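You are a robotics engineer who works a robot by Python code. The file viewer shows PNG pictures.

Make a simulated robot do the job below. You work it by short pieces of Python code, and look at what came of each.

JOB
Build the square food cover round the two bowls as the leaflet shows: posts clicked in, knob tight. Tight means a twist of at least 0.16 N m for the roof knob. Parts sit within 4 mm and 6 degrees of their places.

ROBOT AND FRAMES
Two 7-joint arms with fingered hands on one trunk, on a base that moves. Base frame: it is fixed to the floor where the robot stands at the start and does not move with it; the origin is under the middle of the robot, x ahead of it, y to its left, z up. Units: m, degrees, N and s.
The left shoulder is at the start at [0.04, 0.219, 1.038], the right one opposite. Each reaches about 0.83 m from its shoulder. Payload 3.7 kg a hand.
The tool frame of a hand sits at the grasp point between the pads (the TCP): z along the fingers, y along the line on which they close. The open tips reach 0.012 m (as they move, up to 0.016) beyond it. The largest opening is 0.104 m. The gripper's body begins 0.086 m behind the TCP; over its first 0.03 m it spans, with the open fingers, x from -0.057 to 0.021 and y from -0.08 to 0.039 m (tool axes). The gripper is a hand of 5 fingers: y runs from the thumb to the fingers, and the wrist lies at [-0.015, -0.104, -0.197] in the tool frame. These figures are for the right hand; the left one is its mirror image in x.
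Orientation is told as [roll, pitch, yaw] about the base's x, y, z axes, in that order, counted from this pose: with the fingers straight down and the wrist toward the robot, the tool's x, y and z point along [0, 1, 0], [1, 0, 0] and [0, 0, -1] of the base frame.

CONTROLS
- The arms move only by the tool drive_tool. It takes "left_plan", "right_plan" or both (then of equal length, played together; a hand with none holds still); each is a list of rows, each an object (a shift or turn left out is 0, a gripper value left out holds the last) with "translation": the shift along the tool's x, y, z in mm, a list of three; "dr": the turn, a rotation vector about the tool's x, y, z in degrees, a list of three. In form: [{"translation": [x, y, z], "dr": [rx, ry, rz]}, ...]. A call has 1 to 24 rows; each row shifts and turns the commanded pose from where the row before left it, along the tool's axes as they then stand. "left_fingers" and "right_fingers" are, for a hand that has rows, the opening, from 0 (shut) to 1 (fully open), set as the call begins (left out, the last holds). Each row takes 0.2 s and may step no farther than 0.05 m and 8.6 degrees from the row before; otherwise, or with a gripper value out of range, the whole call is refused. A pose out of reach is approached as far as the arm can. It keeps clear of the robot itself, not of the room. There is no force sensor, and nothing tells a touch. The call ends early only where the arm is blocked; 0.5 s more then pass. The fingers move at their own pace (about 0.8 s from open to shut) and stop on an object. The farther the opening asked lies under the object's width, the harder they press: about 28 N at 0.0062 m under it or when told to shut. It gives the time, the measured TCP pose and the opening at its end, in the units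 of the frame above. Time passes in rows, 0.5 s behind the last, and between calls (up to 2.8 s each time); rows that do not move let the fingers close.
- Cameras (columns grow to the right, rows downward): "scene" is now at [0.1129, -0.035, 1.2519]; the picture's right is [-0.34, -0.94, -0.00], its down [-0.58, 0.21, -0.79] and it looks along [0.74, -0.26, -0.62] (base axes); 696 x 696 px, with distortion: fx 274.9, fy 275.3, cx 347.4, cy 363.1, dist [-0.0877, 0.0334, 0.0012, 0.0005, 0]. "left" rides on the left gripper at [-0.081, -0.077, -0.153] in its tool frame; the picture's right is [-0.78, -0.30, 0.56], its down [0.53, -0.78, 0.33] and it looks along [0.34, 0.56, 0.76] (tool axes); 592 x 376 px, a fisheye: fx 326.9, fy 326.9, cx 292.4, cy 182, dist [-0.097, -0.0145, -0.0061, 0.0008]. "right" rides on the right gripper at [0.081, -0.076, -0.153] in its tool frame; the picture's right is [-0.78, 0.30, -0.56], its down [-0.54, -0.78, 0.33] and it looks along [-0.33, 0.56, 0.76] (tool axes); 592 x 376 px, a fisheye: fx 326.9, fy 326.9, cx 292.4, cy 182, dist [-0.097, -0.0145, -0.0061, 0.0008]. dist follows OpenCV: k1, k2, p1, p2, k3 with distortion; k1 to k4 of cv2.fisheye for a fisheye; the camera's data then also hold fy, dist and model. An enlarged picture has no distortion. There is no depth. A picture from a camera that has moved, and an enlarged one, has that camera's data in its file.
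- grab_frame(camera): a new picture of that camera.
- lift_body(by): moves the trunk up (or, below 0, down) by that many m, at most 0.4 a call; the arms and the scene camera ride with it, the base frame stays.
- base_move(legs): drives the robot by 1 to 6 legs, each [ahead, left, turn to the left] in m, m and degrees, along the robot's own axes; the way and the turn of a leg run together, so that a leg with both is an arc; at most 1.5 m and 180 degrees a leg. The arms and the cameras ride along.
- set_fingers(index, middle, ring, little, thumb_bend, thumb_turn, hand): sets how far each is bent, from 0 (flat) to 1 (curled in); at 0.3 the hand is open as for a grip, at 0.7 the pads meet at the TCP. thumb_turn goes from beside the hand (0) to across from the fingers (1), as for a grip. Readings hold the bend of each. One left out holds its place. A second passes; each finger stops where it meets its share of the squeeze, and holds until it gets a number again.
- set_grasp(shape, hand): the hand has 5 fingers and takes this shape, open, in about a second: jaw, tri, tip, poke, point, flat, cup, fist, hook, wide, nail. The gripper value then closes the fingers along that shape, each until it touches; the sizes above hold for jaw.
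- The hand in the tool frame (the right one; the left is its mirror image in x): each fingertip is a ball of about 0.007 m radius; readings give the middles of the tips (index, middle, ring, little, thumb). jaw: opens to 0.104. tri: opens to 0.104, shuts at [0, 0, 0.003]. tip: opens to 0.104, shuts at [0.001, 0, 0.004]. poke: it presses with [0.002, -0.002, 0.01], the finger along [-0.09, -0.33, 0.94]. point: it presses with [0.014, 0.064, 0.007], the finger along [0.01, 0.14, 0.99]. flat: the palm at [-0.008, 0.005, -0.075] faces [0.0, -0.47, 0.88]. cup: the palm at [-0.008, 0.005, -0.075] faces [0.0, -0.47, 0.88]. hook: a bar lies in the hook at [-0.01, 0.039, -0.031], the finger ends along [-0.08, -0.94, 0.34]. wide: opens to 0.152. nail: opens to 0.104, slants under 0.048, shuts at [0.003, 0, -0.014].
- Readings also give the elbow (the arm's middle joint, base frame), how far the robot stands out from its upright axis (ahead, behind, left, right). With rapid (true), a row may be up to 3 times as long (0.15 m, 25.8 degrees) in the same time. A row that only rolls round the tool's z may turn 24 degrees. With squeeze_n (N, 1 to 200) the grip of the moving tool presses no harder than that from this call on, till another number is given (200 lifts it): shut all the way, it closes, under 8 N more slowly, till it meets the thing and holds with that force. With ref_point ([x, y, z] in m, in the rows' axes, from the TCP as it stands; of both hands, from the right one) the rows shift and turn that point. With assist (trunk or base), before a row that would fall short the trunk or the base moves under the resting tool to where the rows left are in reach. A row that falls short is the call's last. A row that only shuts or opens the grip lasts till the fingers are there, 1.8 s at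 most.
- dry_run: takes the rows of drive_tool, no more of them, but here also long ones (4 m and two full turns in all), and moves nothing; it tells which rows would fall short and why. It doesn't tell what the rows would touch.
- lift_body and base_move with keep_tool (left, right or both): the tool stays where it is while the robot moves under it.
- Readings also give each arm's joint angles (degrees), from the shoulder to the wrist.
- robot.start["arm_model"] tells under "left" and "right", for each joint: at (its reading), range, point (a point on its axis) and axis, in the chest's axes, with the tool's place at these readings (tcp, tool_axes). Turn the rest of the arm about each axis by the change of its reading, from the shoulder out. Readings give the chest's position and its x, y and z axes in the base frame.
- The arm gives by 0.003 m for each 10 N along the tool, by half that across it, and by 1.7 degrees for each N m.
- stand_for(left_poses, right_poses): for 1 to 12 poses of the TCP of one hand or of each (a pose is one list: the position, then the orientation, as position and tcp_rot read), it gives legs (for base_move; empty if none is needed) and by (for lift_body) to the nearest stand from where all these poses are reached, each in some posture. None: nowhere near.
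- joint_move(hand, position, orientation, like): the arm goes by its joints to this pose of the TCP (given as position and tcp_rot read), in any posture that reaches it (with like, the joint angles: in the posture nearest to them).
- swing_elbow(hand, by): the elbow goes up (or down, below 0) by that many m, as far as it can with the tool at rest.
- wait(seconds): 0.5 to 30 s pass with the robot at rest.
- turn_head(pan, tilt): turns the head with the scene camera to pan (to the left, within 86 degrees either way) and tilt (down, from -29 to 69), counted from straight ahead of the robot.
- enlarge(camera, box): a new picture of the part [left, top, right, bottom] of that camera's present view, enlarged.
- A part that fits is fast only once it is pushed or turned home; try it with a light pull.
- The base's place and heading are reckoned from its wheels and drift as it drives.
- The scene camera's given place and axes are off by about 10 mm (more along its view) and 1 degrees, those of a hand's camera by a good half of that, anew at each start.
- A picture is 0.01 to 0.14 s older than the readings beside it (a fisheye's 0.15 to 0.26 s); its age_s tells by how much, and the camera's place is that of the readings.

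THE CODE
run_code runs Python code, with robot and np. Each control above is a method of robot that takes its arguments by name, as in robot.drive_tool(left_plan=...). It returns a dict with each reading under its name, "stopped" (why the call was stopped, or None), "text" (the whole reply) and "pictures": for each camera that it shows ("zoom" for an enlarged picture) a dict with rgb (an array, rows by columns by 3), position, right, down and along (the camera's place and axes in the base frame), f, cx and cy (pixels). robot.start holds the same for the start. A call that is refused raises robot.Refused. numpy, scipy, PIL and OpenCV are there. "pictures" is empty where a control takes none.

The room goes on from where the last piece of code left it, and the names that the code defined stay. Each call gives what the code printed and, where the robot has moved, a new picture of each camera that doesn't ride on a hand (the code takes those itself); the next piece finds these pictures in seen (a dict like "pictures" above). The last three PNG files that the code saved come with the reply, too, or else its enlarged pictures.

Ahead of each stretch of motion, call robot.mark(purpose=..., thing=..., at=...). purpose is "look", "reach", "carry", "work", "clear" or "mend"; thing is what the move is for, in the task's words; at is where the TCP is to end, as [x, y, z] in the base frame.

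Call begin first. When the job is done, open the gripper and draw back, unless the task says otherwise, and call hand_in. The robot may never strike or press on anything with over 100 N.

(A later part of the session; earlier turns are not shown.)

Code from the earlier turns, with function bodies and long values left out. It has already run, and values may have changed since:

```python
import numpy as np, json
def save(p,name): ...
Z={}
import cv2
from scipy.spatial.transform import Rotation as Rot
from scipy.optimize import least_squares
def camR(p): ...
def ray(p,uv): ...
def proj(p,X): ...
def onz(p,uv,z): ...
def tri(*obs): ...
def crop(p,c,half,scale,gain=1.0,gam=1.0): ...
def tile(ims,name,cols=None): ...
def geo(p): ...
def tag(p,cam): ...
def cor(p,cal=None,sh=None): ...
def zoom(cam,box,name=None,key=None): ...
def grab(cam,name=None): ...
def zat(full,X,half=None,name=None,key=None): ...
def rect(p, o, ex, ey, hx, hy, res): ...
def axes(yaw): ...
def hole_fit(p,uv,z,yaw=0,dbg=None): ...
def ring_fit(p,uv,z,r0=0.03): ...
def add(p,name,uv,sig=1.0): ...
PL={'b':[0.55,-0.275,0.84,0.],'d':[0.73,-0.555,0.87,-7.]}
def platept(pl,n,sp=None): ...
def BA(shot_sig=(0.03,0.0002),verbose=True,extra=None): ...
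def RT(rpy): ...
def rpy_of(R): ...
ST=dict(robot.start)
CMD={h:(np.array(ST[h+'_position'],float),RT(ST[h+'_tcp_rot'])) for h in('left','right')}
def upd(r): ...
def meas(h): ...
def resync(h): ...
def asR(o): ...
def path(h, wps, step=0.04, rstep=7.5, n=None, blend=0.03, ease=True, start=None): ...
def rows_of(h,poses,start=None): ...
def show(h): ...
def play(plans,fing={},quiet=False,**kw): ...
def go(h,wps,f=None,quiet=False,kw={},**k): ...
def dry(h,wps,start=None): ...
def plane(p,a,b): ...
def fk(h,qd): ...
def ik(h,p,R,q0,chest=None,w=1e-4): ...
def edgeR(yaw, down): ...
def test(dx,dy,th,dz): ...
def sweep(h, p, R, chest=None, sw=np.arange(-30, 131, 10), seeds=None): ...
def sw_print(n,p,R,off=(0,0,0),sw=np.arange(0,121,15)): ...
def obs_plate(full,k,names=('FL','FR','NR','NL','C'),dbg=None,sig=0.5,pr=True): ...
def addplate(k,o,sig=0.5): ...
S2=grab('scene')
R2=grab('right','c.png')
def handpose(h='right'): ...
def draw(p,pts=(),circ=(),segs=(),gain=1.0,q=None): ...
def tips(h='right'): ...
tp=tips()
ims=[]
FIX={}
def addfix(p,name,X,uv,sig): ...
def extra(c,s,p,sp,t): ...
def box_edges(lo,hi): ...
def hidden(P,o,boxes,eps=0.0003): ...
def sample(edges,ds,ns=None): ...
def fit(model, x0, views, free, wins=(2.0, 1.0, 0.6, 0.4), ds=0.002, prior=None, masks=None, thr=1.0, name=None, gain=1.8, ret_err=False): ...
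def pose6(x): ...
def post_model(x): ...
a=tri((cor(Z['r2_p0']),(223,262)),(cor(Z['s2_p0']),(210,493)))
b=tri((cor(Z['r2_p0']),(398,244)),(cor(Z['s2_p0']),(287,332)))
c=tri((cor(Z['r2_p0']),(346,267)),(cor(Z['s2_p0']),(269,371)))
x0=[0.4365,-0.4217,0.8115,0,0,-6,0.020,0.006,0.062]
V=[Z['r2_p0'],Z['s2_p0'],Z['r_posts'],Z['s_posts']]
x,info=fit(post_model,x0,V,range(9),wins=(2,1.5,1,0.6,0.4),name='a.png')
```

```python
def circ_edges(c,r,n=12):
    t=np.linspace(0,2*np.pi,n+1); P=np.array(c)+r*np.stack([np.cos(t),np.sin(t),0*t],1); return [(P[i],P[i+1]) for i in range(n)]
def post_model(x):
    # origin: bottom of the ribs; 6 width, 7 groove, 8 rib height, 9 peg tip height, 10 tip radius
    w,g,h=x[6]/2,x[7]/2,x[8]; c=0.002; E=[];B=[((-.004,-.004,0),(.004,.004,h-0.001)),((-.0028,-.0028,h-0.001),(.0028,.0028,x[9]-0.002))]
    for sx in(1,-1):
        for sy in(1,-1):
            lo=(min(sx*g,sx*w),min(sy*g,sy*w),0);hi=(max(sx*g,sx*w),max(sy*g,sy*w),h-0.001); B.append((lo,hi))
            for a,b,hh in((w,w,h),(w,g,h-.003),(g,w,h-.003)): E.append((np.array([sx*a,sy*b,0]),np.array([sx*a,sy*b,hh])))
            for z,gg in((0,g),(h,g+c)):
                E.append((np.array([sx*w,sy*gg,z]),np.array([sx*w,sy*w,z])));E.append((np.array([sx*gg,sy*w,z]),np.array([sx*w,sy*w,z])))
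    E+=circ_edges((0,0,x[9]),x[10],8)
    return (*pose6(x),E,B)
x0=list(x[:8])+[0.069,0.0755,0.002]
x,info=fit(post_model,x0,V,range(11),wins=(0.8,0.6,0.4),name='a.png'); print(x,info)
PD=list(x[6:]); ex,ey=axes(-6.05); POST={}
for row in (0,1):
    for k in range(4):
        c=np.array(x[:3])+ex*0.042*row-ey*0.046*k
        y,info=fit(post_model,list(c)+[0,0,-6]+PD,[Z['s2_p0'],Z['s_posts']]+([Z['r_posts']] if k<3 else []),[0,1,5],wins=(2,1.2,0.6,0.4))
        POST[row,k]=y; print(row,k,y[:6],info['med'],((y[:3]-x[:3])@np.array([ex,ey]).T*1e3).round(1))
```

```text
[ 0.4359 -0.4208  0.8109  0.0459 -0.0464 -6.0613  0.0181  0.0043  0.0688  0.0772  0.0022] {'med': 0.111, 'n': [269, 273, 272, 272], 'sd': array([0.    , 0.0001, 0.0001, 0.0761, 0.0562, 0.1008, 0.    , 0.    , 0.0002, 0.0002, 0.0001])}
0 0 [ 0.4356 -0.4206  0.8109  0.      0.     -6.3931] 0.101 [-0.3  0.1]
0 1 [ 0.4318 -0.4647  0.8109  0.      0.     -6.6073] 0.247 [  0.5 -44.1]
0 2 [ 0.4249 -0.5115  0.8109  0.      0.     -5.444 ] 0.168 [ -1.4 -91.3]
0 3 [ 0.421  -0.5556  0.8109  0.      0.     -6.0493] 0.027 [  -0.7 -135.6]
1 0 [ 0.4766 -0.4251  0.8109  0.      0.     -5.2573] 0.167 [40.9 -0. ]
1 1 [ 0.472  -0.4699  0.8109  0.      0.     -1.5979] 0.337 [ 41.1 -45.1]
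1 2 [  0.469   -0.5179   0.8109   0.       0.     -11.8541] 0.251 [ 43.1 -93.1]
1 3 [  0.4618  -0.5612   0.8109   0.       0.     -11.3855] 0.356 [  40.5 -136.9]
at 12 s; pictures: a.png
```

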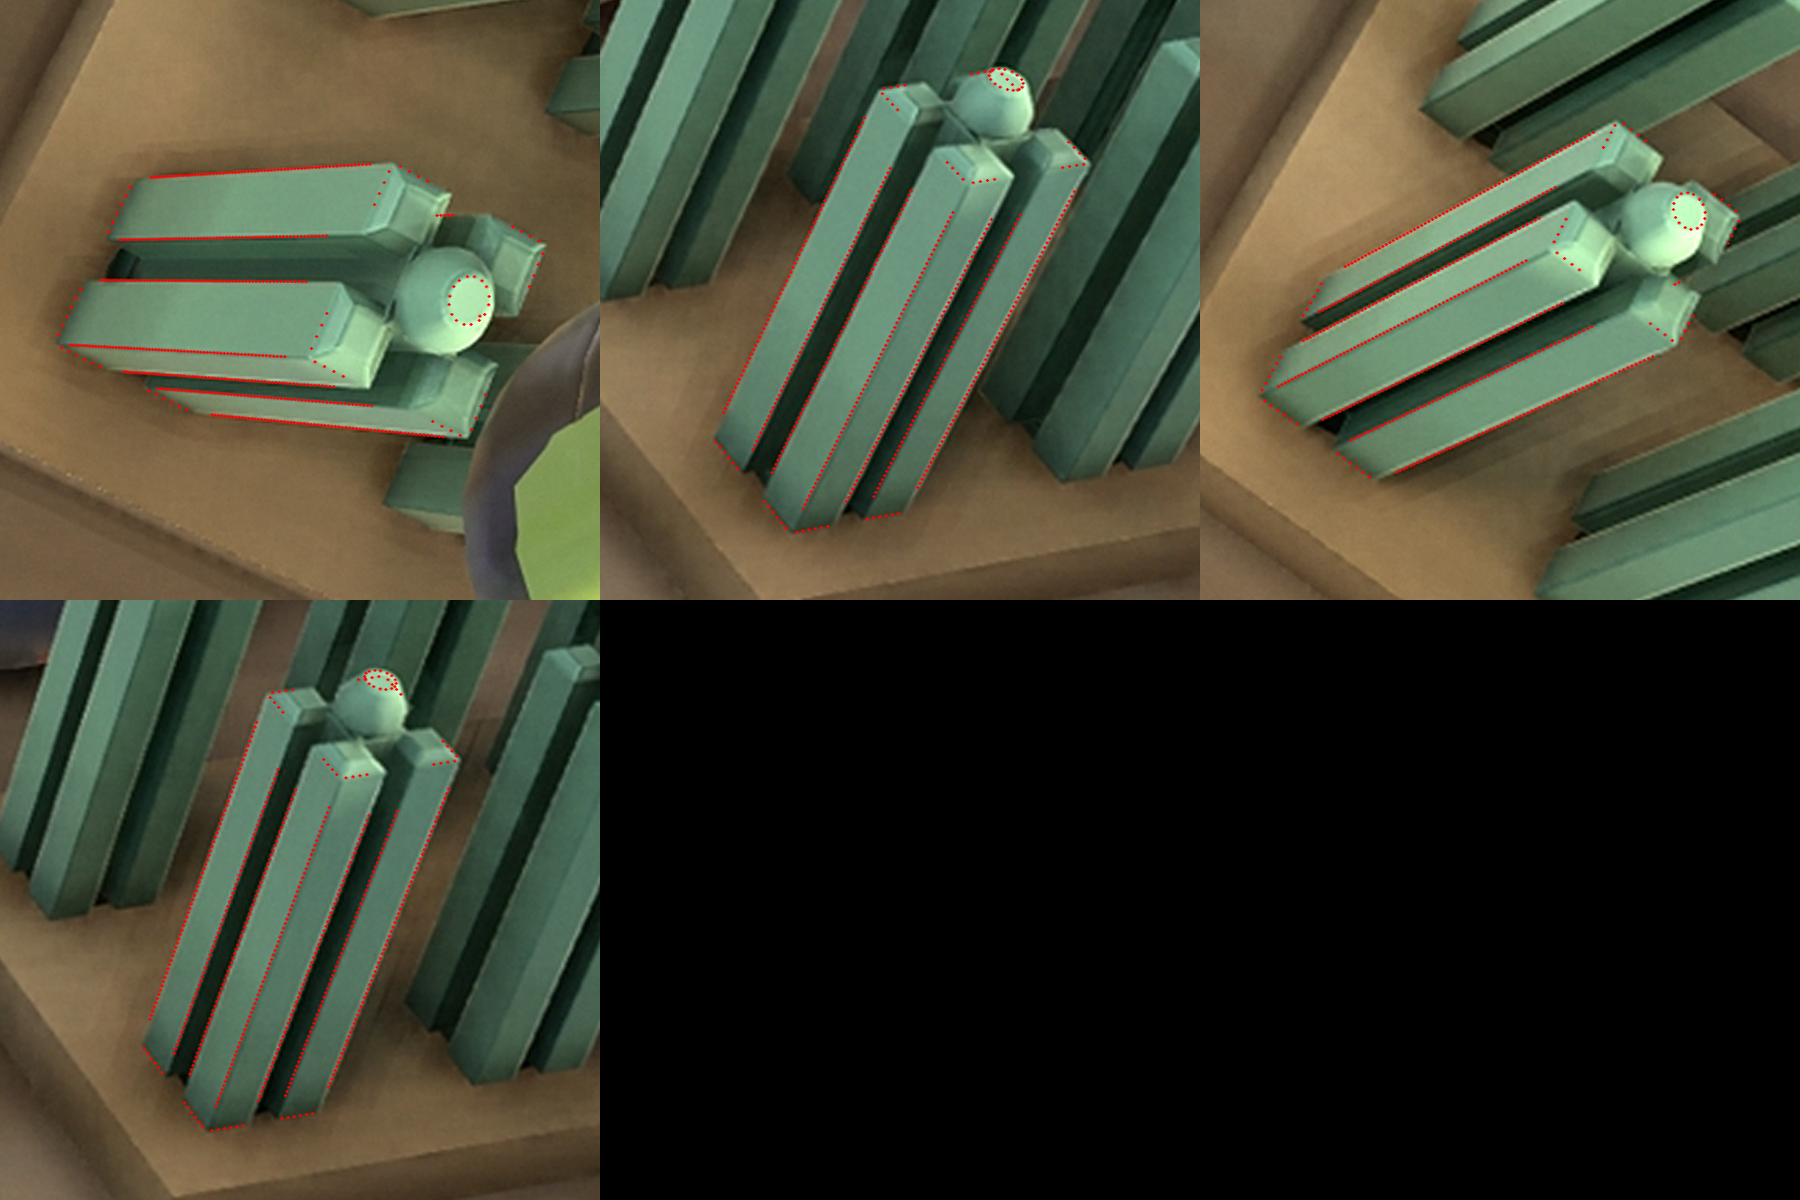

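```python
P00=np.array([0.4359,-0.4208,0.8109]); PYAW=-6.05; PD=[0.0181,0.0043,0.0692,0.0772,0.0022]
def postpos(row,k):
    ex,ey=axes(PYAW); return P00+ex*0.041*row-ey*0.0452*k
g=postpos(0,0); ex,ey=axes(PYAW)
robot.mark(purpose='reach',thing='first post',at=[float(g[0]),float(g[1]),0.870])
tgt=np.array([g[0],g[1],0.908])-ey*0.001
r=go('right',[([tgt[0],tgt[1],0.95],[0,0,PYAW]),(tgt,[0,0,PYAW])],f=0.26); print(ST['right_fingertips'],ST['right_joint angles'],ST['right_elbow'],ST['chest position'])
S3=grab('scene'); R3=grab('right')
tp=tips(); c=(tp[0]+tp[4])/2
pr=zat(R3,c-[0,0,0.03],70); ps=zat(S3,c-[0,0,0.02])
x,info=fit(post_model,list(g)+[0,0,PYAW]+PD,[pr,ps],[0,1,2,5],wins=(1.5,1,0.6,0.4)); print(x[:6],info)
cs=[(tp[0],0.007),(tp[4],0.007)]
tile([draw(pr,[],cs,gain=1.8),draw(ps,[],cs,gain=1.8)],'a.png'); print(tp[[0,4]])
dbg=[]; o3=obs_plate(R3,'b',dbg=dbg); save(R3,'c.png')
```

```text
t=13.2 right pos [ 0.4369 -0.4239  0.9068] rot [-0.1, 0.3, -5.7] gap 0.0269 | meas-cmd mm [ 1.1 -2.1 -1.2] deg [-0.07  0.31  0.35] stopped None
[[0.0011, 0.0121, 0.0023], [-0.0091, -0.0033, -0.0477], [-0.0246, -0.0072, -0.0552], [-0.036, -0.0083, -0.0624], [0.0005, -0.0168, 0.0016]] [52.5, 105.3, -46.3, 117.3, 86.3, -58.2, 25.6] [0.0443, -0.4858, 1.092] [0.0516, 0.0416, 1.0389]
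[ 0.4334 -0.4173  0.8145  0.      0.     -7.0548] {'med': 0.114, 'n': [219, 275], 'sd': array([0.0001, 0.0001, 0.0002, 0.205 ])}
[[ 0.449  -0.424   0.9044]
 [ 0.4202 -0.4217  0.9053]]
right bFR [-1.59  0.9 ] [11.11, 10.5]
right bNR [-0.63  1.1 ] [10.93, 10.55]
right bNL [-0.63  0.14] [10.5, 10.63]
right bC [-0.92  0.7 ] [37.09, 120.0]
at 13 s; pictures: scene, a.png, c.png
```

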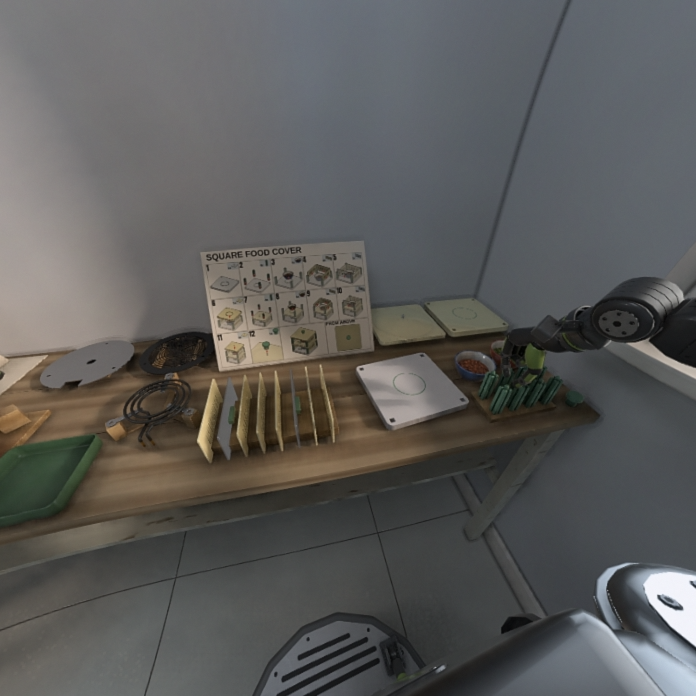

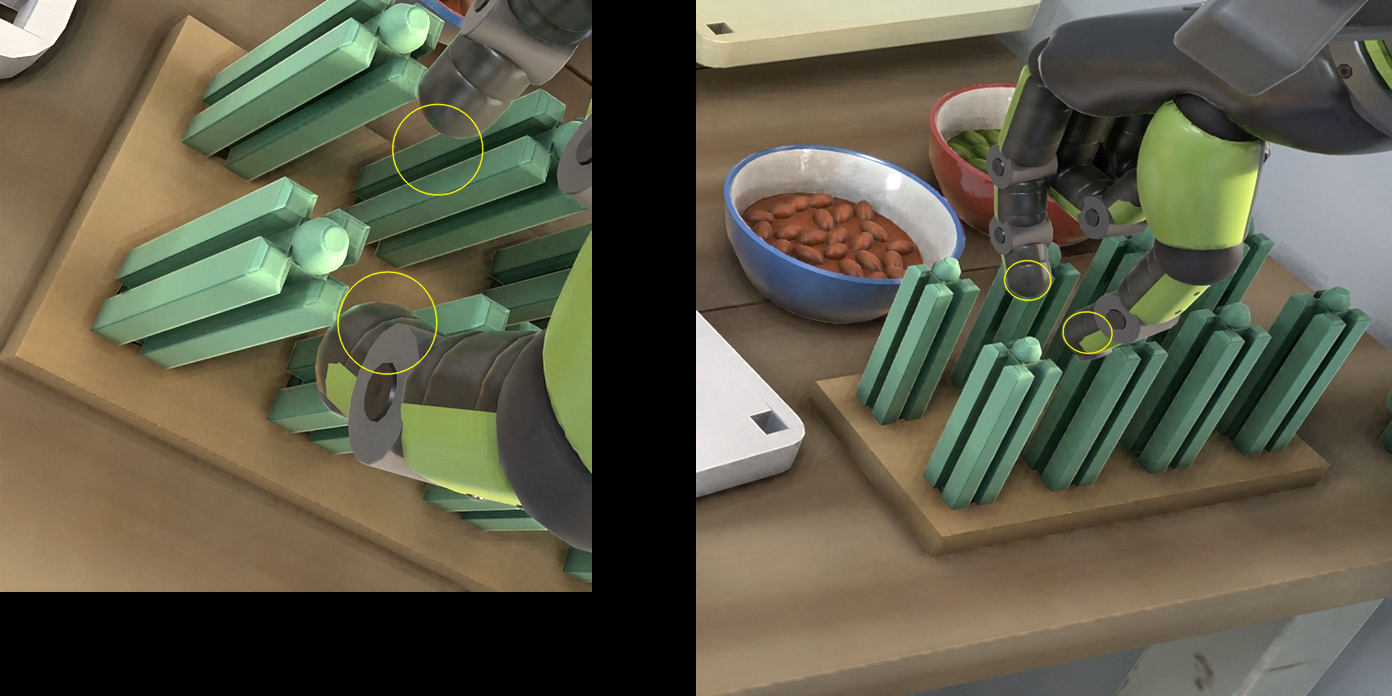

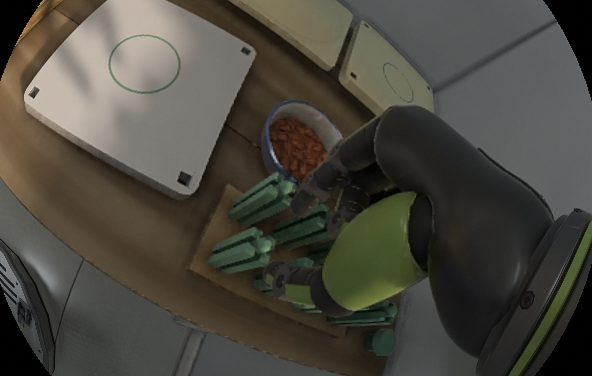

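```python
r=robot.grab_frame(camera='right'); print(r.keys()); print(r['text'])
r=robot.dry_run(right_plan=[{'translation':[0,0,0]}]); print(r['text'])
S3=grab('scene'); R3=grab('right'); print(geo(R3))
pr=zat(R3,c-[0,0,0.03],70); ps=zat(S3,c-[0,0,0.02])
x,info=fit(post_model,list(g)+[0,0,PYAW]+PD,[pr,ps],[0,1,2,5],wins=(1.5,1,0.6,0.4)); print(x[:6],info)
tile([draw(pr,[],cs,gain=1.5),draw(ps,[],cs,gain=1.5)],'a.png')
o3=obs_plate(R3,'b')
```

```text
dict_keys(['stopped', 'text', 'taken', 'pictures'])
taken
every row is in reach
right fingertips at the last pose, as now bent (base frame): [[0.448, -0.422, 0.906], [0.431, -0.43, 0.956], [0.426, -0.446, 0.964], [0.424, -0.457, 0.971], [0.419, -0.419, 0.907]]
{'position': array([ 0.3687, -0.3349,  1.0625]), 'right': array([ 0.2187, -0.8007,  0.5578]), 'down': array([-0.8277, -0.455 , -0.3287]), 'along': array([ 0.5169, -0.3898, -0.7622]), 'f': 326.9, 'cx': 292.4, 'cy': 182.0, 'fy': 326.9, 'dist': array([-0.097 , -0.0145, -0.0061,  0.0008]), 'model': 'fisheye', 'age_s': 0.219, 'cam': 'right', 'shot': ('right', np.float64(0.3687), np.float64(-0.3349), np.float64(1.0625), np.float64(0.517), np.float64(-0.39), np.float64(-0.762))}
[ 0.4334 -0.4173  0.8145  0.      0.     -7.0315] {'med': 0.108, 'n': [219, 277], 'sd': array([0.0001, 0.0001, 0.0002, 0.2114])}
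right bFR [-1.59  0.9 ] [11.11, 10.5]
right bNR [-0.63  1.1 ] [10.93, 10.55]
right bNL [-0.63  0.14] [10.49, 10.63]
right bC [-0.92  0.69] [37.09, 120.0]
at 13 s; pictures: scene, a.png
```

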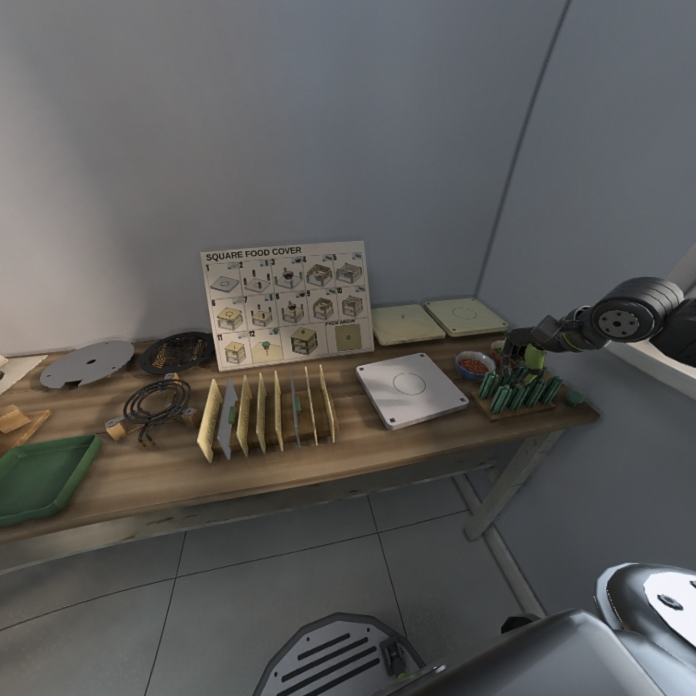

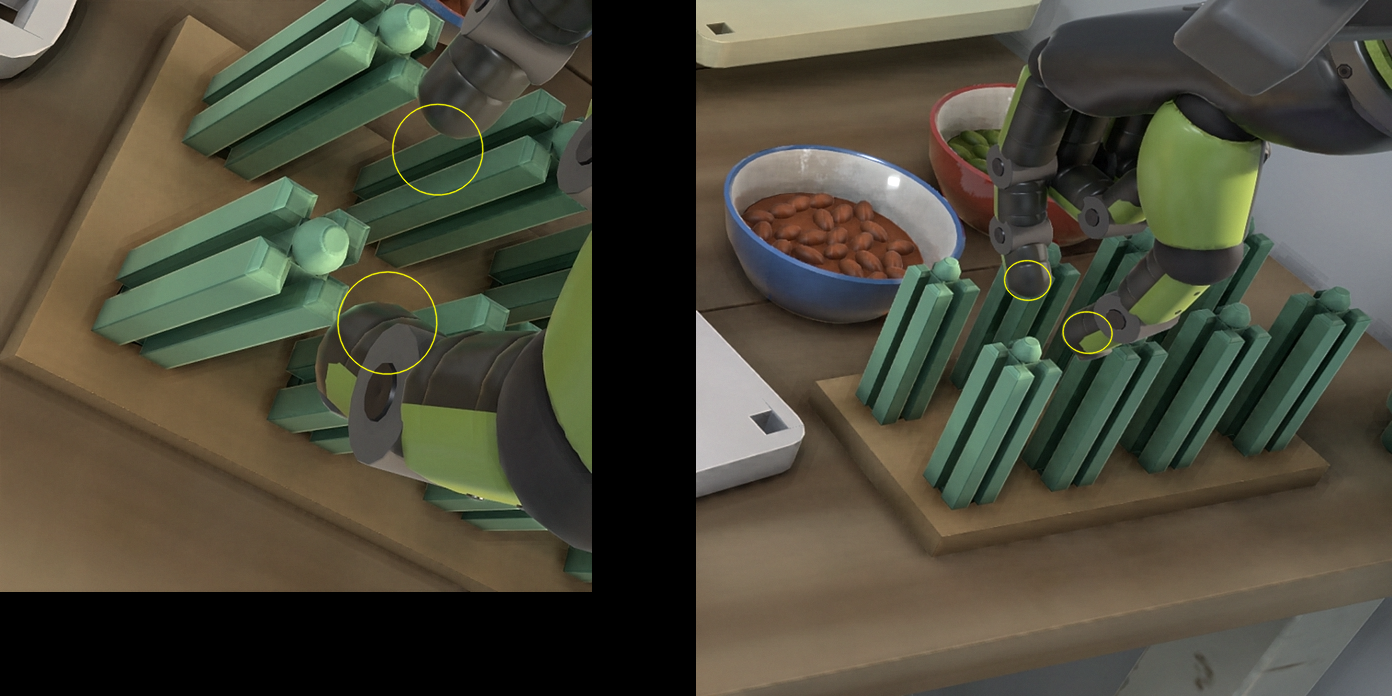

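```python
r=upd(robot.wait(seconds=0.5)); show('right'); print(ST['right_fingertips'],ST['right_bend'])
S3=grab('scene'); R3=grab('right'); print(R3['position'],R3['along'])
tp=tips(); cs=[(tp[0],0.007),(tp[4],0.007)]
pr=zat(R3,c-[0,0,0.03],70); ps=zat(S3,c-[0,0,0.02])
x,info=fit(post_model,list(g)+[0,0,PYAW]+PD,[pr,ps],[0,1,2,5],wins=(1.5,1,0.6,0.4)); print(x[:6],info)
tile([draw(pr,[],cs,gain=1.5),draw(ps,[],cs,gain=1.5)],'a.png')
o3=obs_plate(R3,'b')
```

```text
t=13.7 right pos [ 0.4356 -0.4245  0.9089] rot [-0.2, 0.3, -5.7] gap 0.0251 | meas-cmd mm [-0.2 -2.7  0.9] deg [-0.17  0.32  0.35] stopped None
[[-0.0003, 0.0202, 0.0043], [-0.0082, -0.0038, -0.0471], [-0.0246, -0.0072, -0.0552], [-0.0378, -0.0082, -0.0624], [-0.0003, -0.0221, 0.0032]] [0.6, 0.93, 0.95, 0.96, 0.62, 1.0]
[ 0.3678 -0.3358  1.0611] [ 0.5169 -0.3894 -0.7624]
[ 0.4353 -0.4202  0.8115  0.      0.     -6.2654] {'med': 0.081, 'n': [270, 275], 'sd': array([0.0001, 0.0001, 0.0001, 0.1347])}
right bFR [-0.47  0.43] [11.17, 10.57]
right bNR [-0.45  0.64] [10.97, 10.6]
right bNL [-0.37  0.74] [10.58, 10.72]
right bC [-0.16  0.81] [37.32, 120.0]
at 14 s; pictures: scene, a.png
```

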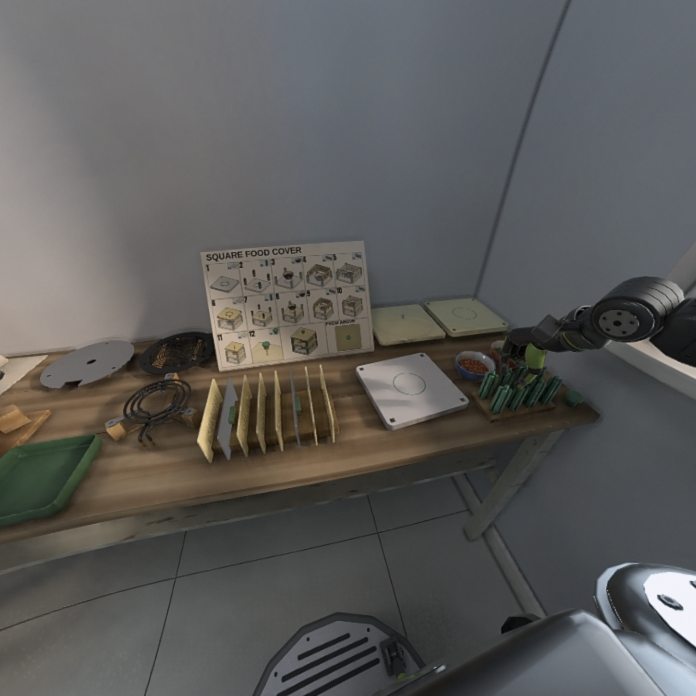

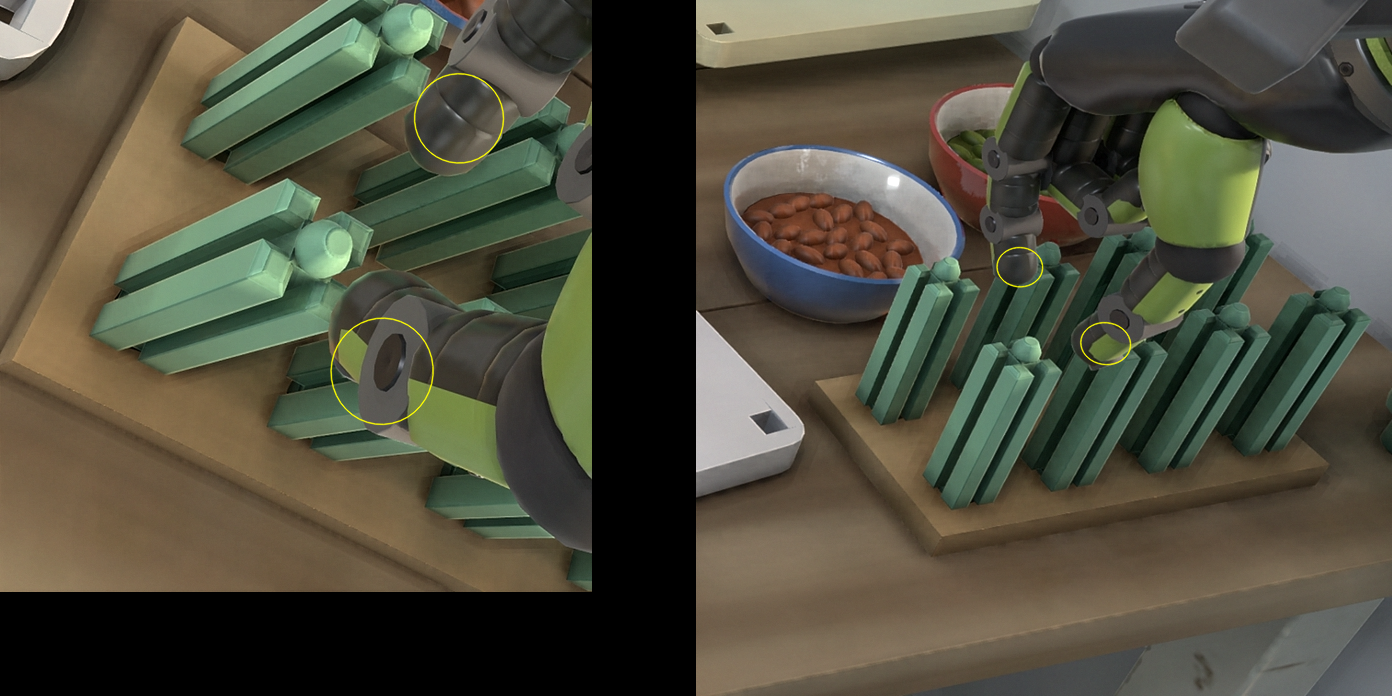

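```python
addplate('b',o3); BA(shot_sig=(0.07,0.0005),extra=extra)
x,info=fit(post_model,list(g)+[0,0,PYAW]+PD,[pr,ps,Z['r2_p0'],Z['s2_p0']],[0,1,2,5],wins=(1.5,1,0.6,0.4)); print(x[:6],info)
P00=x[:3].copy(); g=postpos(0,0)
def hold(poses,n): return list(poses)+[poses[-1]]*n
def offs(h):
    p,R=meas(h); c,S=CMD[h]; return p-c,R@S.T
def aim(h,p,o,k=1.0):
    dp,dR=offs(h); return np.array(p)-k*dp, Rot.from_rotvec(-k*Rot.from_matrix(dR).as_rotvec()).as_matrix()@asR(o)
w=aim('right',[g[0],g[1],0.869],[0,0,PYAW],0.8)
r=play({'right':hold(path('right',[((w[0][0],w[0][1],0.895),w[1]),w],step=0.015,blend=0.008),1)}); print(ST['right_fingertips'],g)
S4=grab('scene'); R4=grab('right'); tp=tips(); cs=[(tp[0],0.007),(tp[4],0.007)]
pr=zat(R4,g+[0,0,0.045],70); ps=zat(S4,g+[0,0,0.05])
tile([draw(pr,[],cs,gain=1.5),draw(ps,[],cs,gain=1.5)],'a.png')
```

```text
scene [-0.   -1.2  -0.87] [ 1.9 -0.6 -3.7] +- [0.06 0.15 0.12] [1.7 1.  2. ]
left [-0.39  0.37 -0.15] [-3.4  2.5  1.6] +- [0.16 0.18 0.17] [1.8 1.5 1.8]
right [0.05 0.76 0.45] [-2.9  4.1  9.1] +- [0.11 0.08 0.15] [0.8 0.8 1.6]
b [ 0.5688 -0.2802  0.8186  0.7601] +- [0.0012 0.0011 0.0014 0.1813]
d [ 0.7911 -0.5983  0.8407 -6.0281] +- [0.0018 0.0019 0.0015 0.1903]
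spacing 0.17397 0.00051 cost 21.5 n 73
worst [('left', 'stud', 1.51), ('scene', 'p7f', 0.45), ('right', 'p8f', 0.41), ('scene', 'stud', 0.39), ('scene', '#tip0', 0.37), ('left', 'p7f', 0.36), ('scene', 'p6f', 0.33), ('left', 'p6f', 0.3)] median mm 0.13
[ 0.4359 -0.4207  0.8112  0.      0.     -6.215 ] {'med': 0.124, 'n': [273, 275, 279, 275], 'sd': array([0.    , 0.    , 0.0001, 0.0988])}
t=15.1 right pos [ 0.4346 -0.4191  0.8674] rot [0.3, 0.2, -6.2] gap 0.0281 | meas-cmd mm [-1.5 -0.6 -0.9] deg [0.19 0.42 0.13] stopped None
[[-0.0003, 0.0202, 0.0043], [-0.0082, -0.0038, -0.0471], [-0.0246, -0.0072, -0.0552], [-0.0378, -0.0082, -0.0624], [-0.0003, -0.0221, 0.0032]] [ 0.4359 -0.4207  0.8112]
at 15 s; pictures: scene, a.png
```

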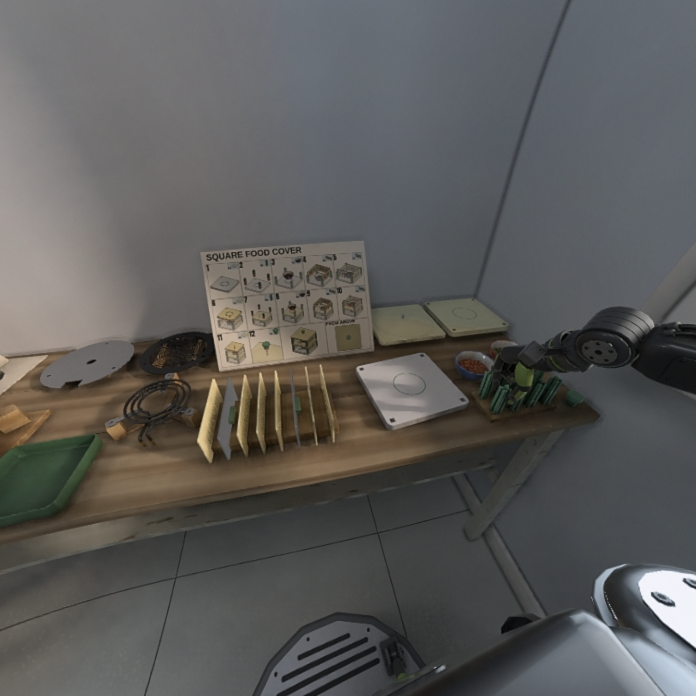

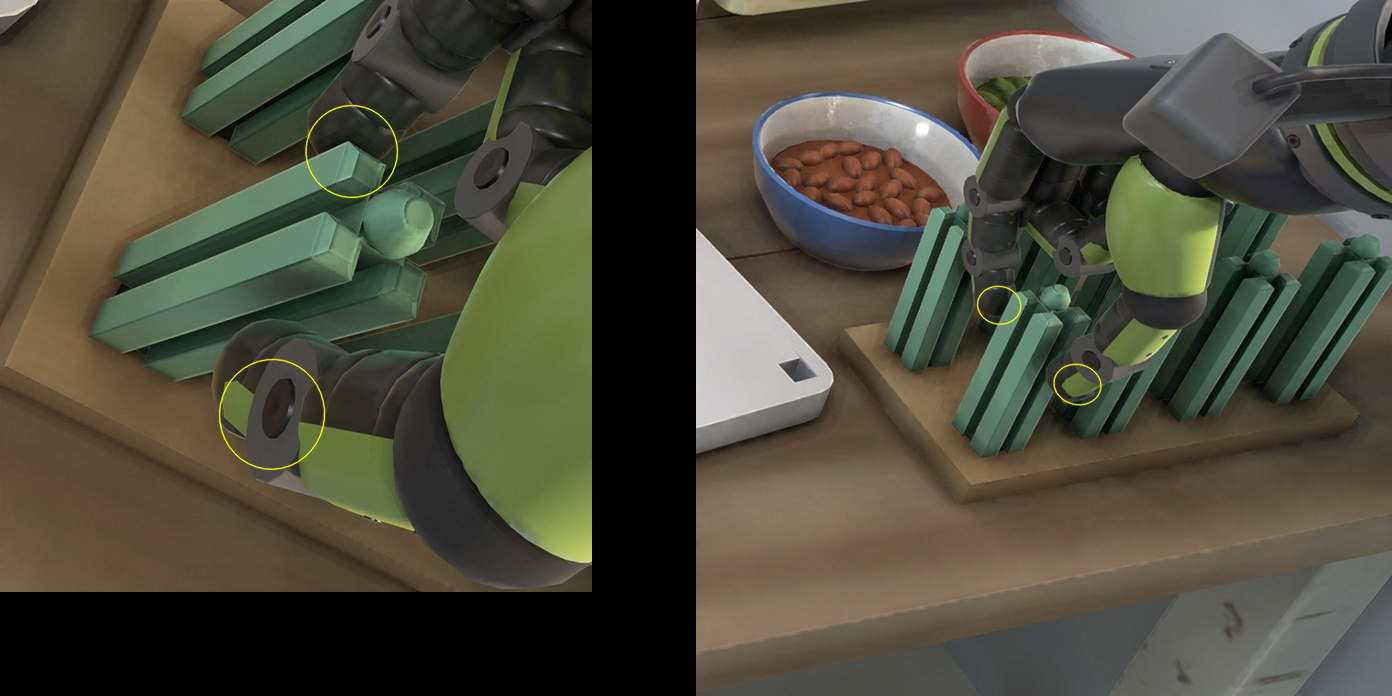

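```python
def green_mask(v):
    im=v['rgb'].astype(np.float32); m=((im[...,1]>im[...,0]*1.18)&(im[...,2]>im[...,0]*0.95)).astype(np.uint8); m=cv2.dilate(cv2.morphologyEx(m,cv2.MORPH_OPEN,np.ones((3,3),np.uint8)),np.ones((9,9),np.uint8))
    H,W=m.shape
    return lambda Wd,uv: m[np.clip(uv[:,1].astype(int),0,H-1),np.clip(uv[:,0].astype(int),0,W-1)]>0
def intool(X,h='right'):
    p,R=meas(h); return R.T@(np.array(X)-p)
for vs in ([pr],[ps],[pr,ps]):
    x,info=fit(post_model,list(g)+[0,0,PYAW]+PD,vs,[0,1,5] if len(vs)==1 else range(6),wins=(1.5,1,0.6,0.4),masks=[green_mask(v) for v in vs]); print(x[:6],info, intool(x[:3]))
```

```text
[ 0.4356 -0.4211  0.8112  0.      0.     -8.2933] {'med': 0.174, 'n': [92], 'sd': array([0.0001, 0.0001, 0.4577])} [-0.0022  0.0014  0.0562]
[ 0.4358 -0.4208  0.8112  0.      0.     -6.4654] {'med': 0.072, 'n': [257], 'sd': array([0.0001, 0.0001, 0.2623])} [-0.0018  0.0015  0.0562]
[ 0.4363 -0.4216  0.8103  0.2222  0.1822 -6.517 ] {'med': 0.103, 'n': [93, 258], 'sd': array([0.0002, 0.0003, 0.0003, 0.1675, 0.1416, 0.2466])} [-0.0026  0.0022  0.0571]
at 15 s; pictures: none, as the robot has not moved
```

```python
c0,S0_=CMD['right']
r=play({'right':[(c0+np.array([0.0012,-0.0016,0.0005]),S0_)]})
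r=play({'right':[CMD['right']]},{'right':0.0}); print(ST['right_fingertips'],ST['right_bend'])
def green_mask(v):
    im=v['rgb'].astype(np.float32); m=((im[...,1]>im[...,0]*1.12)&(im[...,2]>im[...,0]*0.8)).astype(np.uint8); m=cv2.dilate(cv2.morphologyEx(m,cv2.MORPH_OPEN,np.ones((3,3),np.uint8)),np.ones((11,11),np.uint8))
    H,W=m.shape
    return lambda Wd,uv: m[np.clip(uv[:,1].astype(int),0,H-1),np.clip(uv[:,0].astype(int),0,W-1)]>0
S4=grab('scene'); R4=grab('right')
pr=zat(R4,g+[0,0,0.045],70); ps=zat(S4,g+[0,0,0.05]); vs=[pr,ps]
x,info=fit(post_model,list(g)+[0,0,PYAW]+PD,vs,range(6),wins=(1.5,1,0.6,0.4),masks=[green_mask(v) for v in vs],name='a.png',gain=1.4); print(x[:6],info, intool(x[:3]))
```

```text
t=15.6 right pos [ 0.4362 -0.4205  0.87  ] rot [0.4, 0.0, -6.2] gap 0.0281 | meas-cmd mm [-1.1 -0.4  1.2] deg [0.26 0.21 0.13] stopped None
t=17.1 right pos [ 0.4365 -0.4205  0.8698] rot [0.3, 0.0, -6.3] gap 0.0119 | meas-cmd mm [-0.8 -0.4  1. ] deg [0.16 0.22 0.03] stopped None
[[0.0005, 0.0093, 0.0025], [-0.0076, -0.0046, -0.0522], [-0.0245, -0.0073, -0.06], [-0.0356, -0.0083, -0.066], [0.0008, -0.0076, 0.0014]] [0.7, 0.96, 0.98, 0.99, 0.66, 1.0]
[ 0.4363 -0.4204  0.8117  0.1245 -1.0296 -8.1093] {'med': 0.369, 'n': [60, 145], 'sd': array([0.0003, 0.0003, 0.0004, 0.1586, 0.1568, 0.6443])} [-0.0002 -0.0002  0.0581]
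at 17 s; pictures: scene, a.png
```

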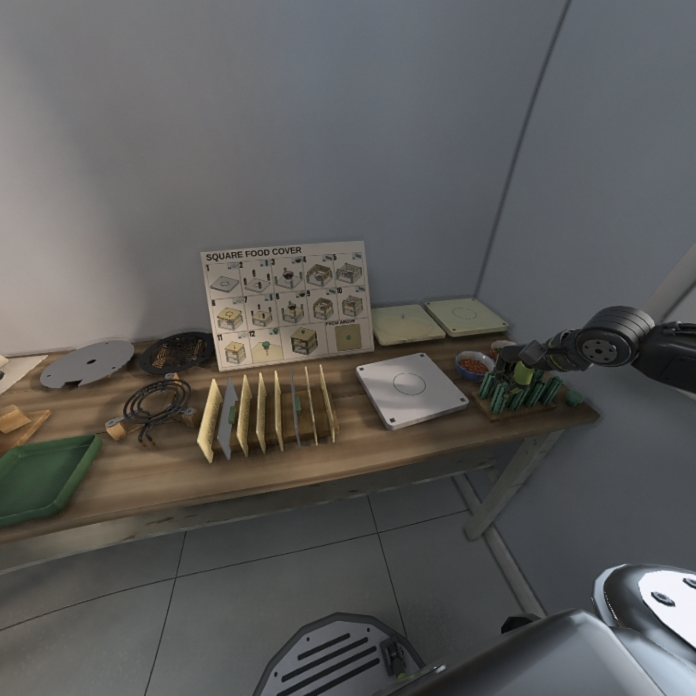

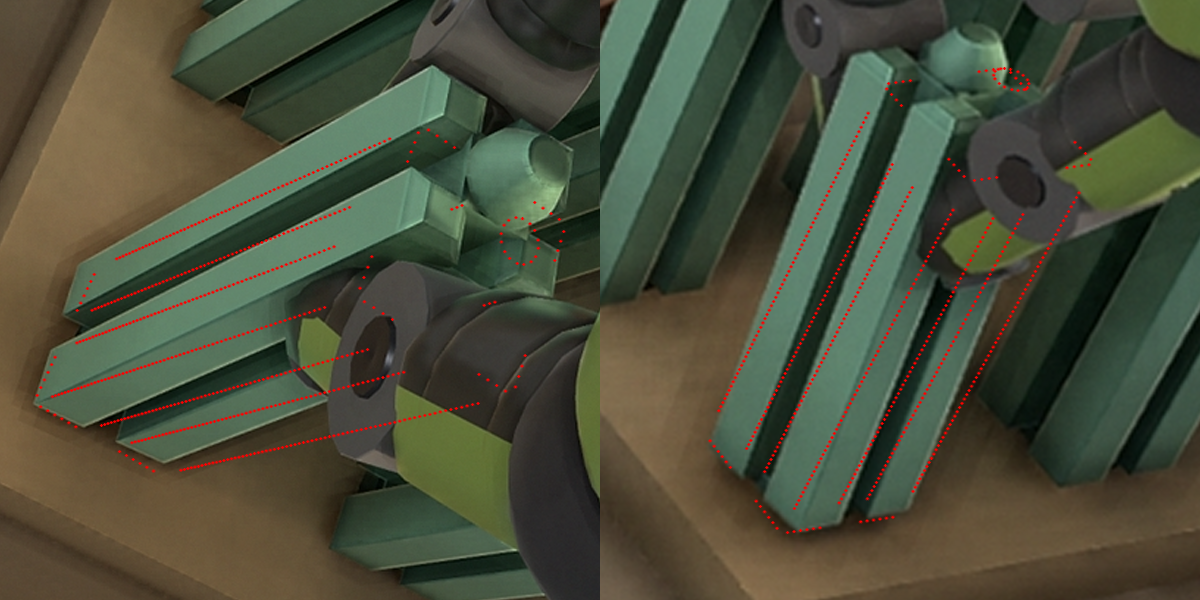

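```python
def fit_multi(model,inits,views,free,**k):
    best=None
    for x0 in inits:
        x,info=fit(model,x0,views,free,**{**k,'name':None}); sc=info['med']
        if best is None or sc<best[0]: best=(sc,x,info)
    if k.get('name'): fit(model,best[1],views,free,**{**k,'wins':(0.4,)})
    return best[1],best[2]
x,info=fit_multi(post_model,[list(g+[0,0,0.001])+[0,a,PYAW]+PD for a in (5,7,9,11)],vs,range(6),wins=(1.5,1,0.6,0.4),masks=[green_mask(v) for v in vs],name='a.png',gain=1.4); print(x[:6],info, intool(x[:3]))
```

```text
[ 0.4308 -0.4135  0.8166  3.9905  7.9878 -4.1616] {'med': 0.071, 'n': [176, 233], 'sd': array([0.0002, 0.0002, 0.0002, 0.2233, 0.2252, 0.205 ])} [ 0.0061 -0.0065  0.0532]
at 17 s; pictures: a.png
```

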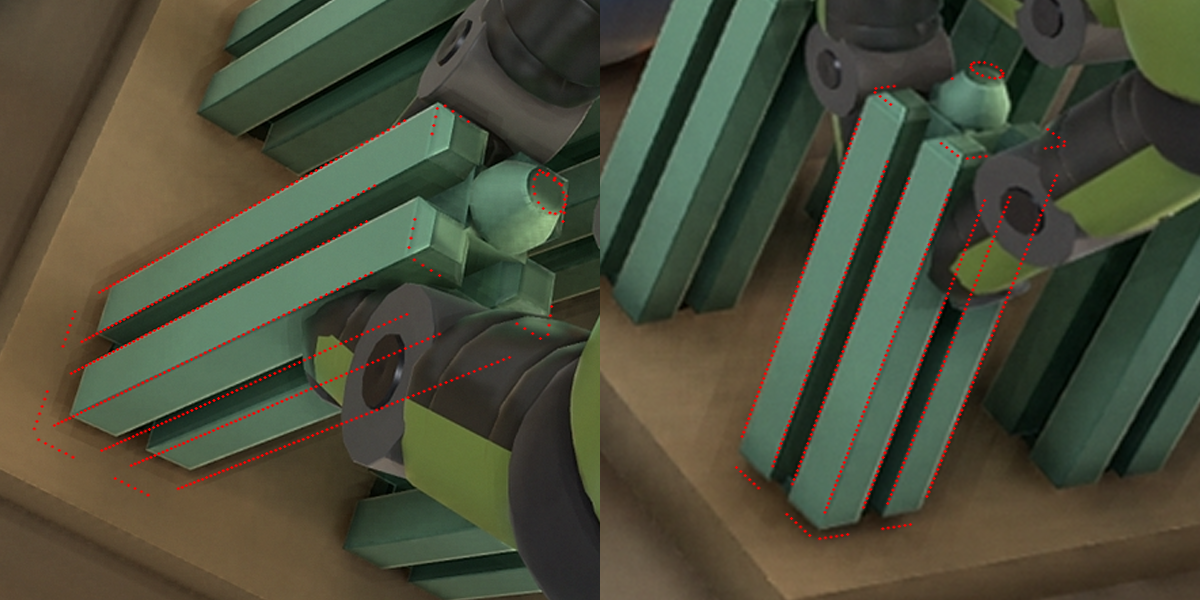

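```python
def edge_score(model,x,views,masks=None,ds=0.001):
    R,t,E,B=model(x); P,D,ns=sample(E,ds); wt=np.concatenate([np.full(n,1/np.sqrt(n)) for n in ns]); tot=0;den=0
    for k,v in enumerate(views):
        if '_g' not in v:
            im=cv2.GaussianBlur(np.sqrt(v['rgb'].astype(np.float32))*16,(0,0),1.3); v['_g']=(cv2.Sobel(im,-1,1,0,ksize=3)/8,cv2.Sobel(im,-1,0,1,ksize=3)/8)
        q=cor(v); vis=~hidden(P,R.T@(q['position']-t),B); W=P@R.T+t; uv=proj(q,W); tv=proj(q,W+D@R.T*1e-4)-uv; tv/=np.linalg.norm(tv,axis=1)[:,None]; nv=tv[:,::-1]*[1,-1]
        U=uv.astype(np.float32)[:,None]; gx=cv2.remap(v['_g'][0],U[...,0],U[...,1],cv2.INTER_LINEAR)[:,0]; gy=cv2.remap(v['_g'][1],U[...,0],U[...,1],cv2.INTER_LINEAR)[:,0]
        gn=np.linalg.norm(gx*nv[:,:1]+gy*nv[:,1:],axis=1); gt=np.linalg.norm(gx*tv[:,:1]+gy*tv[:,1:],axis=1); s=np.tanh(np.clip(gn-gt,0,None)/6)
        tot+=(s*wt*vis).sum(); den+=(wt*vis).sum()
    return tot/den
def geo(p): return {k:v for k,v in p.items() if k not in('rgb','_g')}
def fit_multi(model,inits,views,free,top=4,**k):
    sc=[edge_score(model,np.array(x0,float),views) for x0 in inits] if len(inits)>top else [0]*len(inits); best=None
    for i in np.argsort(sc)[::-1][:top]:
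        x,info=fit(model,inits[i],views,free,**{**k,'name':None}); s=edge_score(model,x,views); info['score']=round(float(s),3)
        if best is None or s>best[0]: best=(s,x,info)
    if k.get('name'): fit(model,best[1],views,free,**{**k,'wins':(0.3,)})
    return best[1],best[2]
import time; t0=time.time()
ex,ey=axes(PYAW)
inits=[list(g+ex*dx+[0,0,dz])+[0,a,PYAW]+PD for a in (4,5,6,7,8,9,10,12) for dx in (-.002,-.001,0,.001,.002) for dz in (0,.001,.002,.003,.004)]
x,info=fit_multi(post_model,inits,vs,range(6),wins=(1,0.6,0.4),masks=[green_mask(v) for v in vs],name='a.png',gain=1.4); print(x[:6],info, intool(x[:3]),time.time()-t0)
```

```text
[ 0.4324 -0.4158  0.817   1.5804  5.9546 -4.1435] {'med': 0.079, 'n': [174, 237], 'sd': array([0.0001, 0.0002, 0.0002, 0.1477, 0.1329, 0.2098]), 'score': 0.565} [ 0.004  -0.0045  0.0528] 5.235905647277832
at 17 s; pictures: a.png
```

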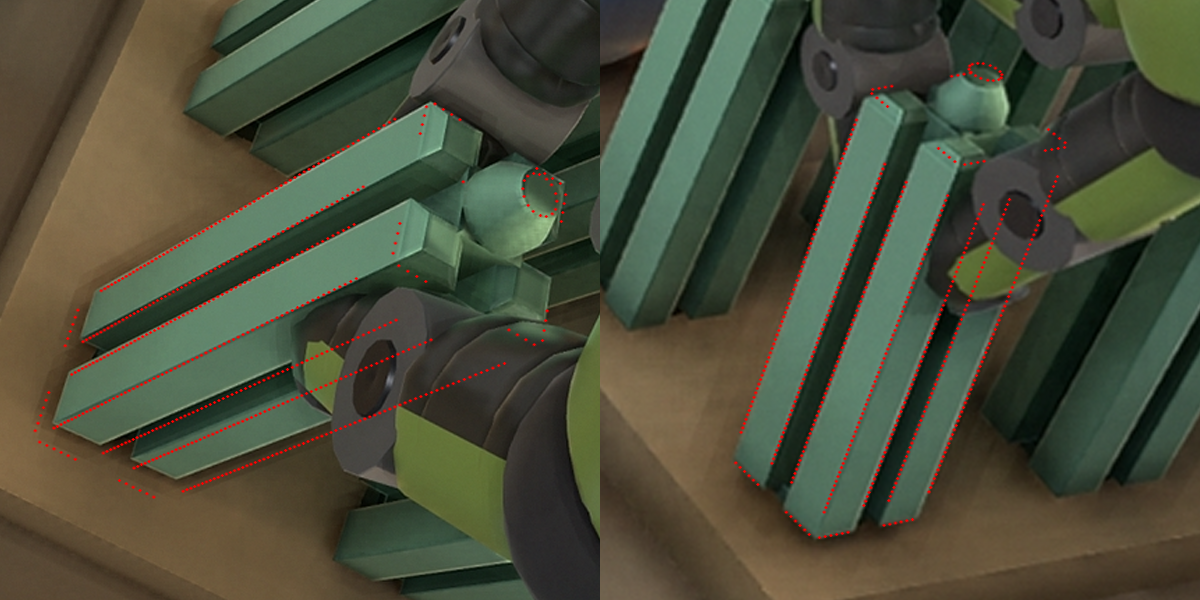

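```python
inits=[list(g+ex*dx+ey*dy+[0,0,dz])+[0,a,PYAW]+PD for a in (4,6,8,10) for dx in (-.002,-.001,0,.001) for dy in (-.001,0,.001) for dz in (0,.002,.004)]
for v,n in zip(vs,('a.png','b.png')):
    x,info=fit_multi(post_model,inits,[v],range(6),wins=(1,0.6,0.4),name=n,gain=1.4); print(x[:6],info, intool(x[:3]))
print(pr['position'],pr['along'],pr['age_s'],ps['age_s'])
```

```text
[ 0.4364 -0.4188  0.8125  1.793   4.9357 -2.4643] {'med': 0.025, 'n': [240], 'sd': array([0.0001, 0.0001, 0.0003, 0.1174, 0.1302, 0.1542]), 'score': 0.741} [ 0.0014 -0.0003  0.0573]
[ 0.4334 -0.4173  0.8156  0.8232  5.4079 -4.1707] {'med': 0.049, 'n': [258], 'sd': array([0.0006, 0.0009, 0.001 , 0.2616, 0.2299, 0.246 ]), 'score': 0.751} [ 0.0025 -0.0034  0.0542]
[ 0.3705 -0.3332  1.0225] [ 0.5185 -0.3863 -0.7629] 0.246 0.029
at 17 s; pictures: a.png, b.png
```

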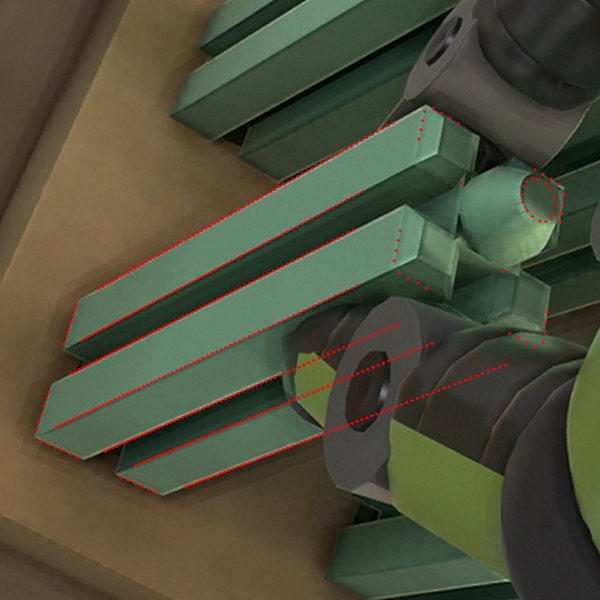

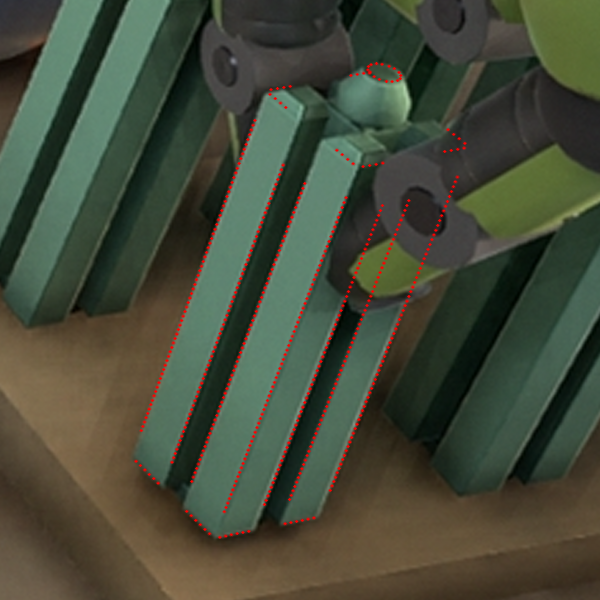

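```python
PD[2]=0.0700
xg=np.array([0.4364,-0.4188,0.8125,1.5,5.2,-3.0])
def rel(x,h='right'):
    p,R=meas(h); Ro,t=pose6(x); return R.T@(t-p),R.T@Ro
def tool_for(G,t,Ro):
    R=asR_o(Ro)@G[1].T; return np.array(t)-R@G[0],R
def asR_o(o):
    o=np.array(o,float); return o if o.shape==(3,3) else Rot.from_euler('xyz',o,degrees=True).as_matrix()
def obj_now(G,h='right'):
    p,R=meas(h); return np.concatenate([p+R@G[0],Rot.from_matrix(R@G[1]).as_euler('xyz',degrees=True)])
G=rel(xg)
hFR=platept(PL['b'],'FR'); by=PL['b'][3]; print(hFR)
robot.mark(purpose='carry',thing='first post',at=[float(v) for v in tool_for(G,hFR,[0,0,by])[0]])
up=path('right',[tool_for(G,g+[0,0,0.006],[0,1,-5]),tool_for(G,g+[0,0,0.022],[0,0,-5])],step=0.008,rstep=3,ease=False,blend=0.004)
rest=path('right',[tool_for(G,g+[0,0.005,0.05],[0,0,-5]),tool_for(G,[0.47,-0.36,0.865],[0,0,-3]),tool_for(G,hFR+[-0.01,0,0.04],[0,0,by]),tool_for(G,hFR+[0,0,0.026],[0,0,by])],start=up[-1],step=0.035)
r=play({'right':hold(up+rest,2)}); print(ST['right_fingertips'],ST['right_bend'])
S5=grab('scene'); R5=grab('right'); xo=obj_now(G); print(xo)
pr=zat(R5,xo[:3]+[0,0,0.022],80,'a.png'); ps=zat(S5,xo[:3]+[0,0,0.025],None,'b.png'); vs=[pr,ps]
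```

```text
[ 0.6569 -0.366   0.8186]
t=21.2 right pos [ 0.6517 -0.3665  0.9017] rot [-0.9, -5.4, -2.4] gap 0.0098 | meas-cmd mm [-0.2 -0.3  0. ] deg [-0.   -0.12  0.02] stopped None
[[0.0016, 0.0091, 0.0028], [-0.0079, -0.0028, -0.059], [-0.0246, -0.0033, -0.0657], [-0.0371, -0.0047, -0.0714], [0.0001, -0.0079, 0.0015]] [0.7, 1.0, 1.0, 1.0, 0.67, 1.0]
[ 0.6568 -0.3662  0.8446 -0.0032 -0.1237  0.7768]
at 21 s; pictures: scene, a.png, b.png
```

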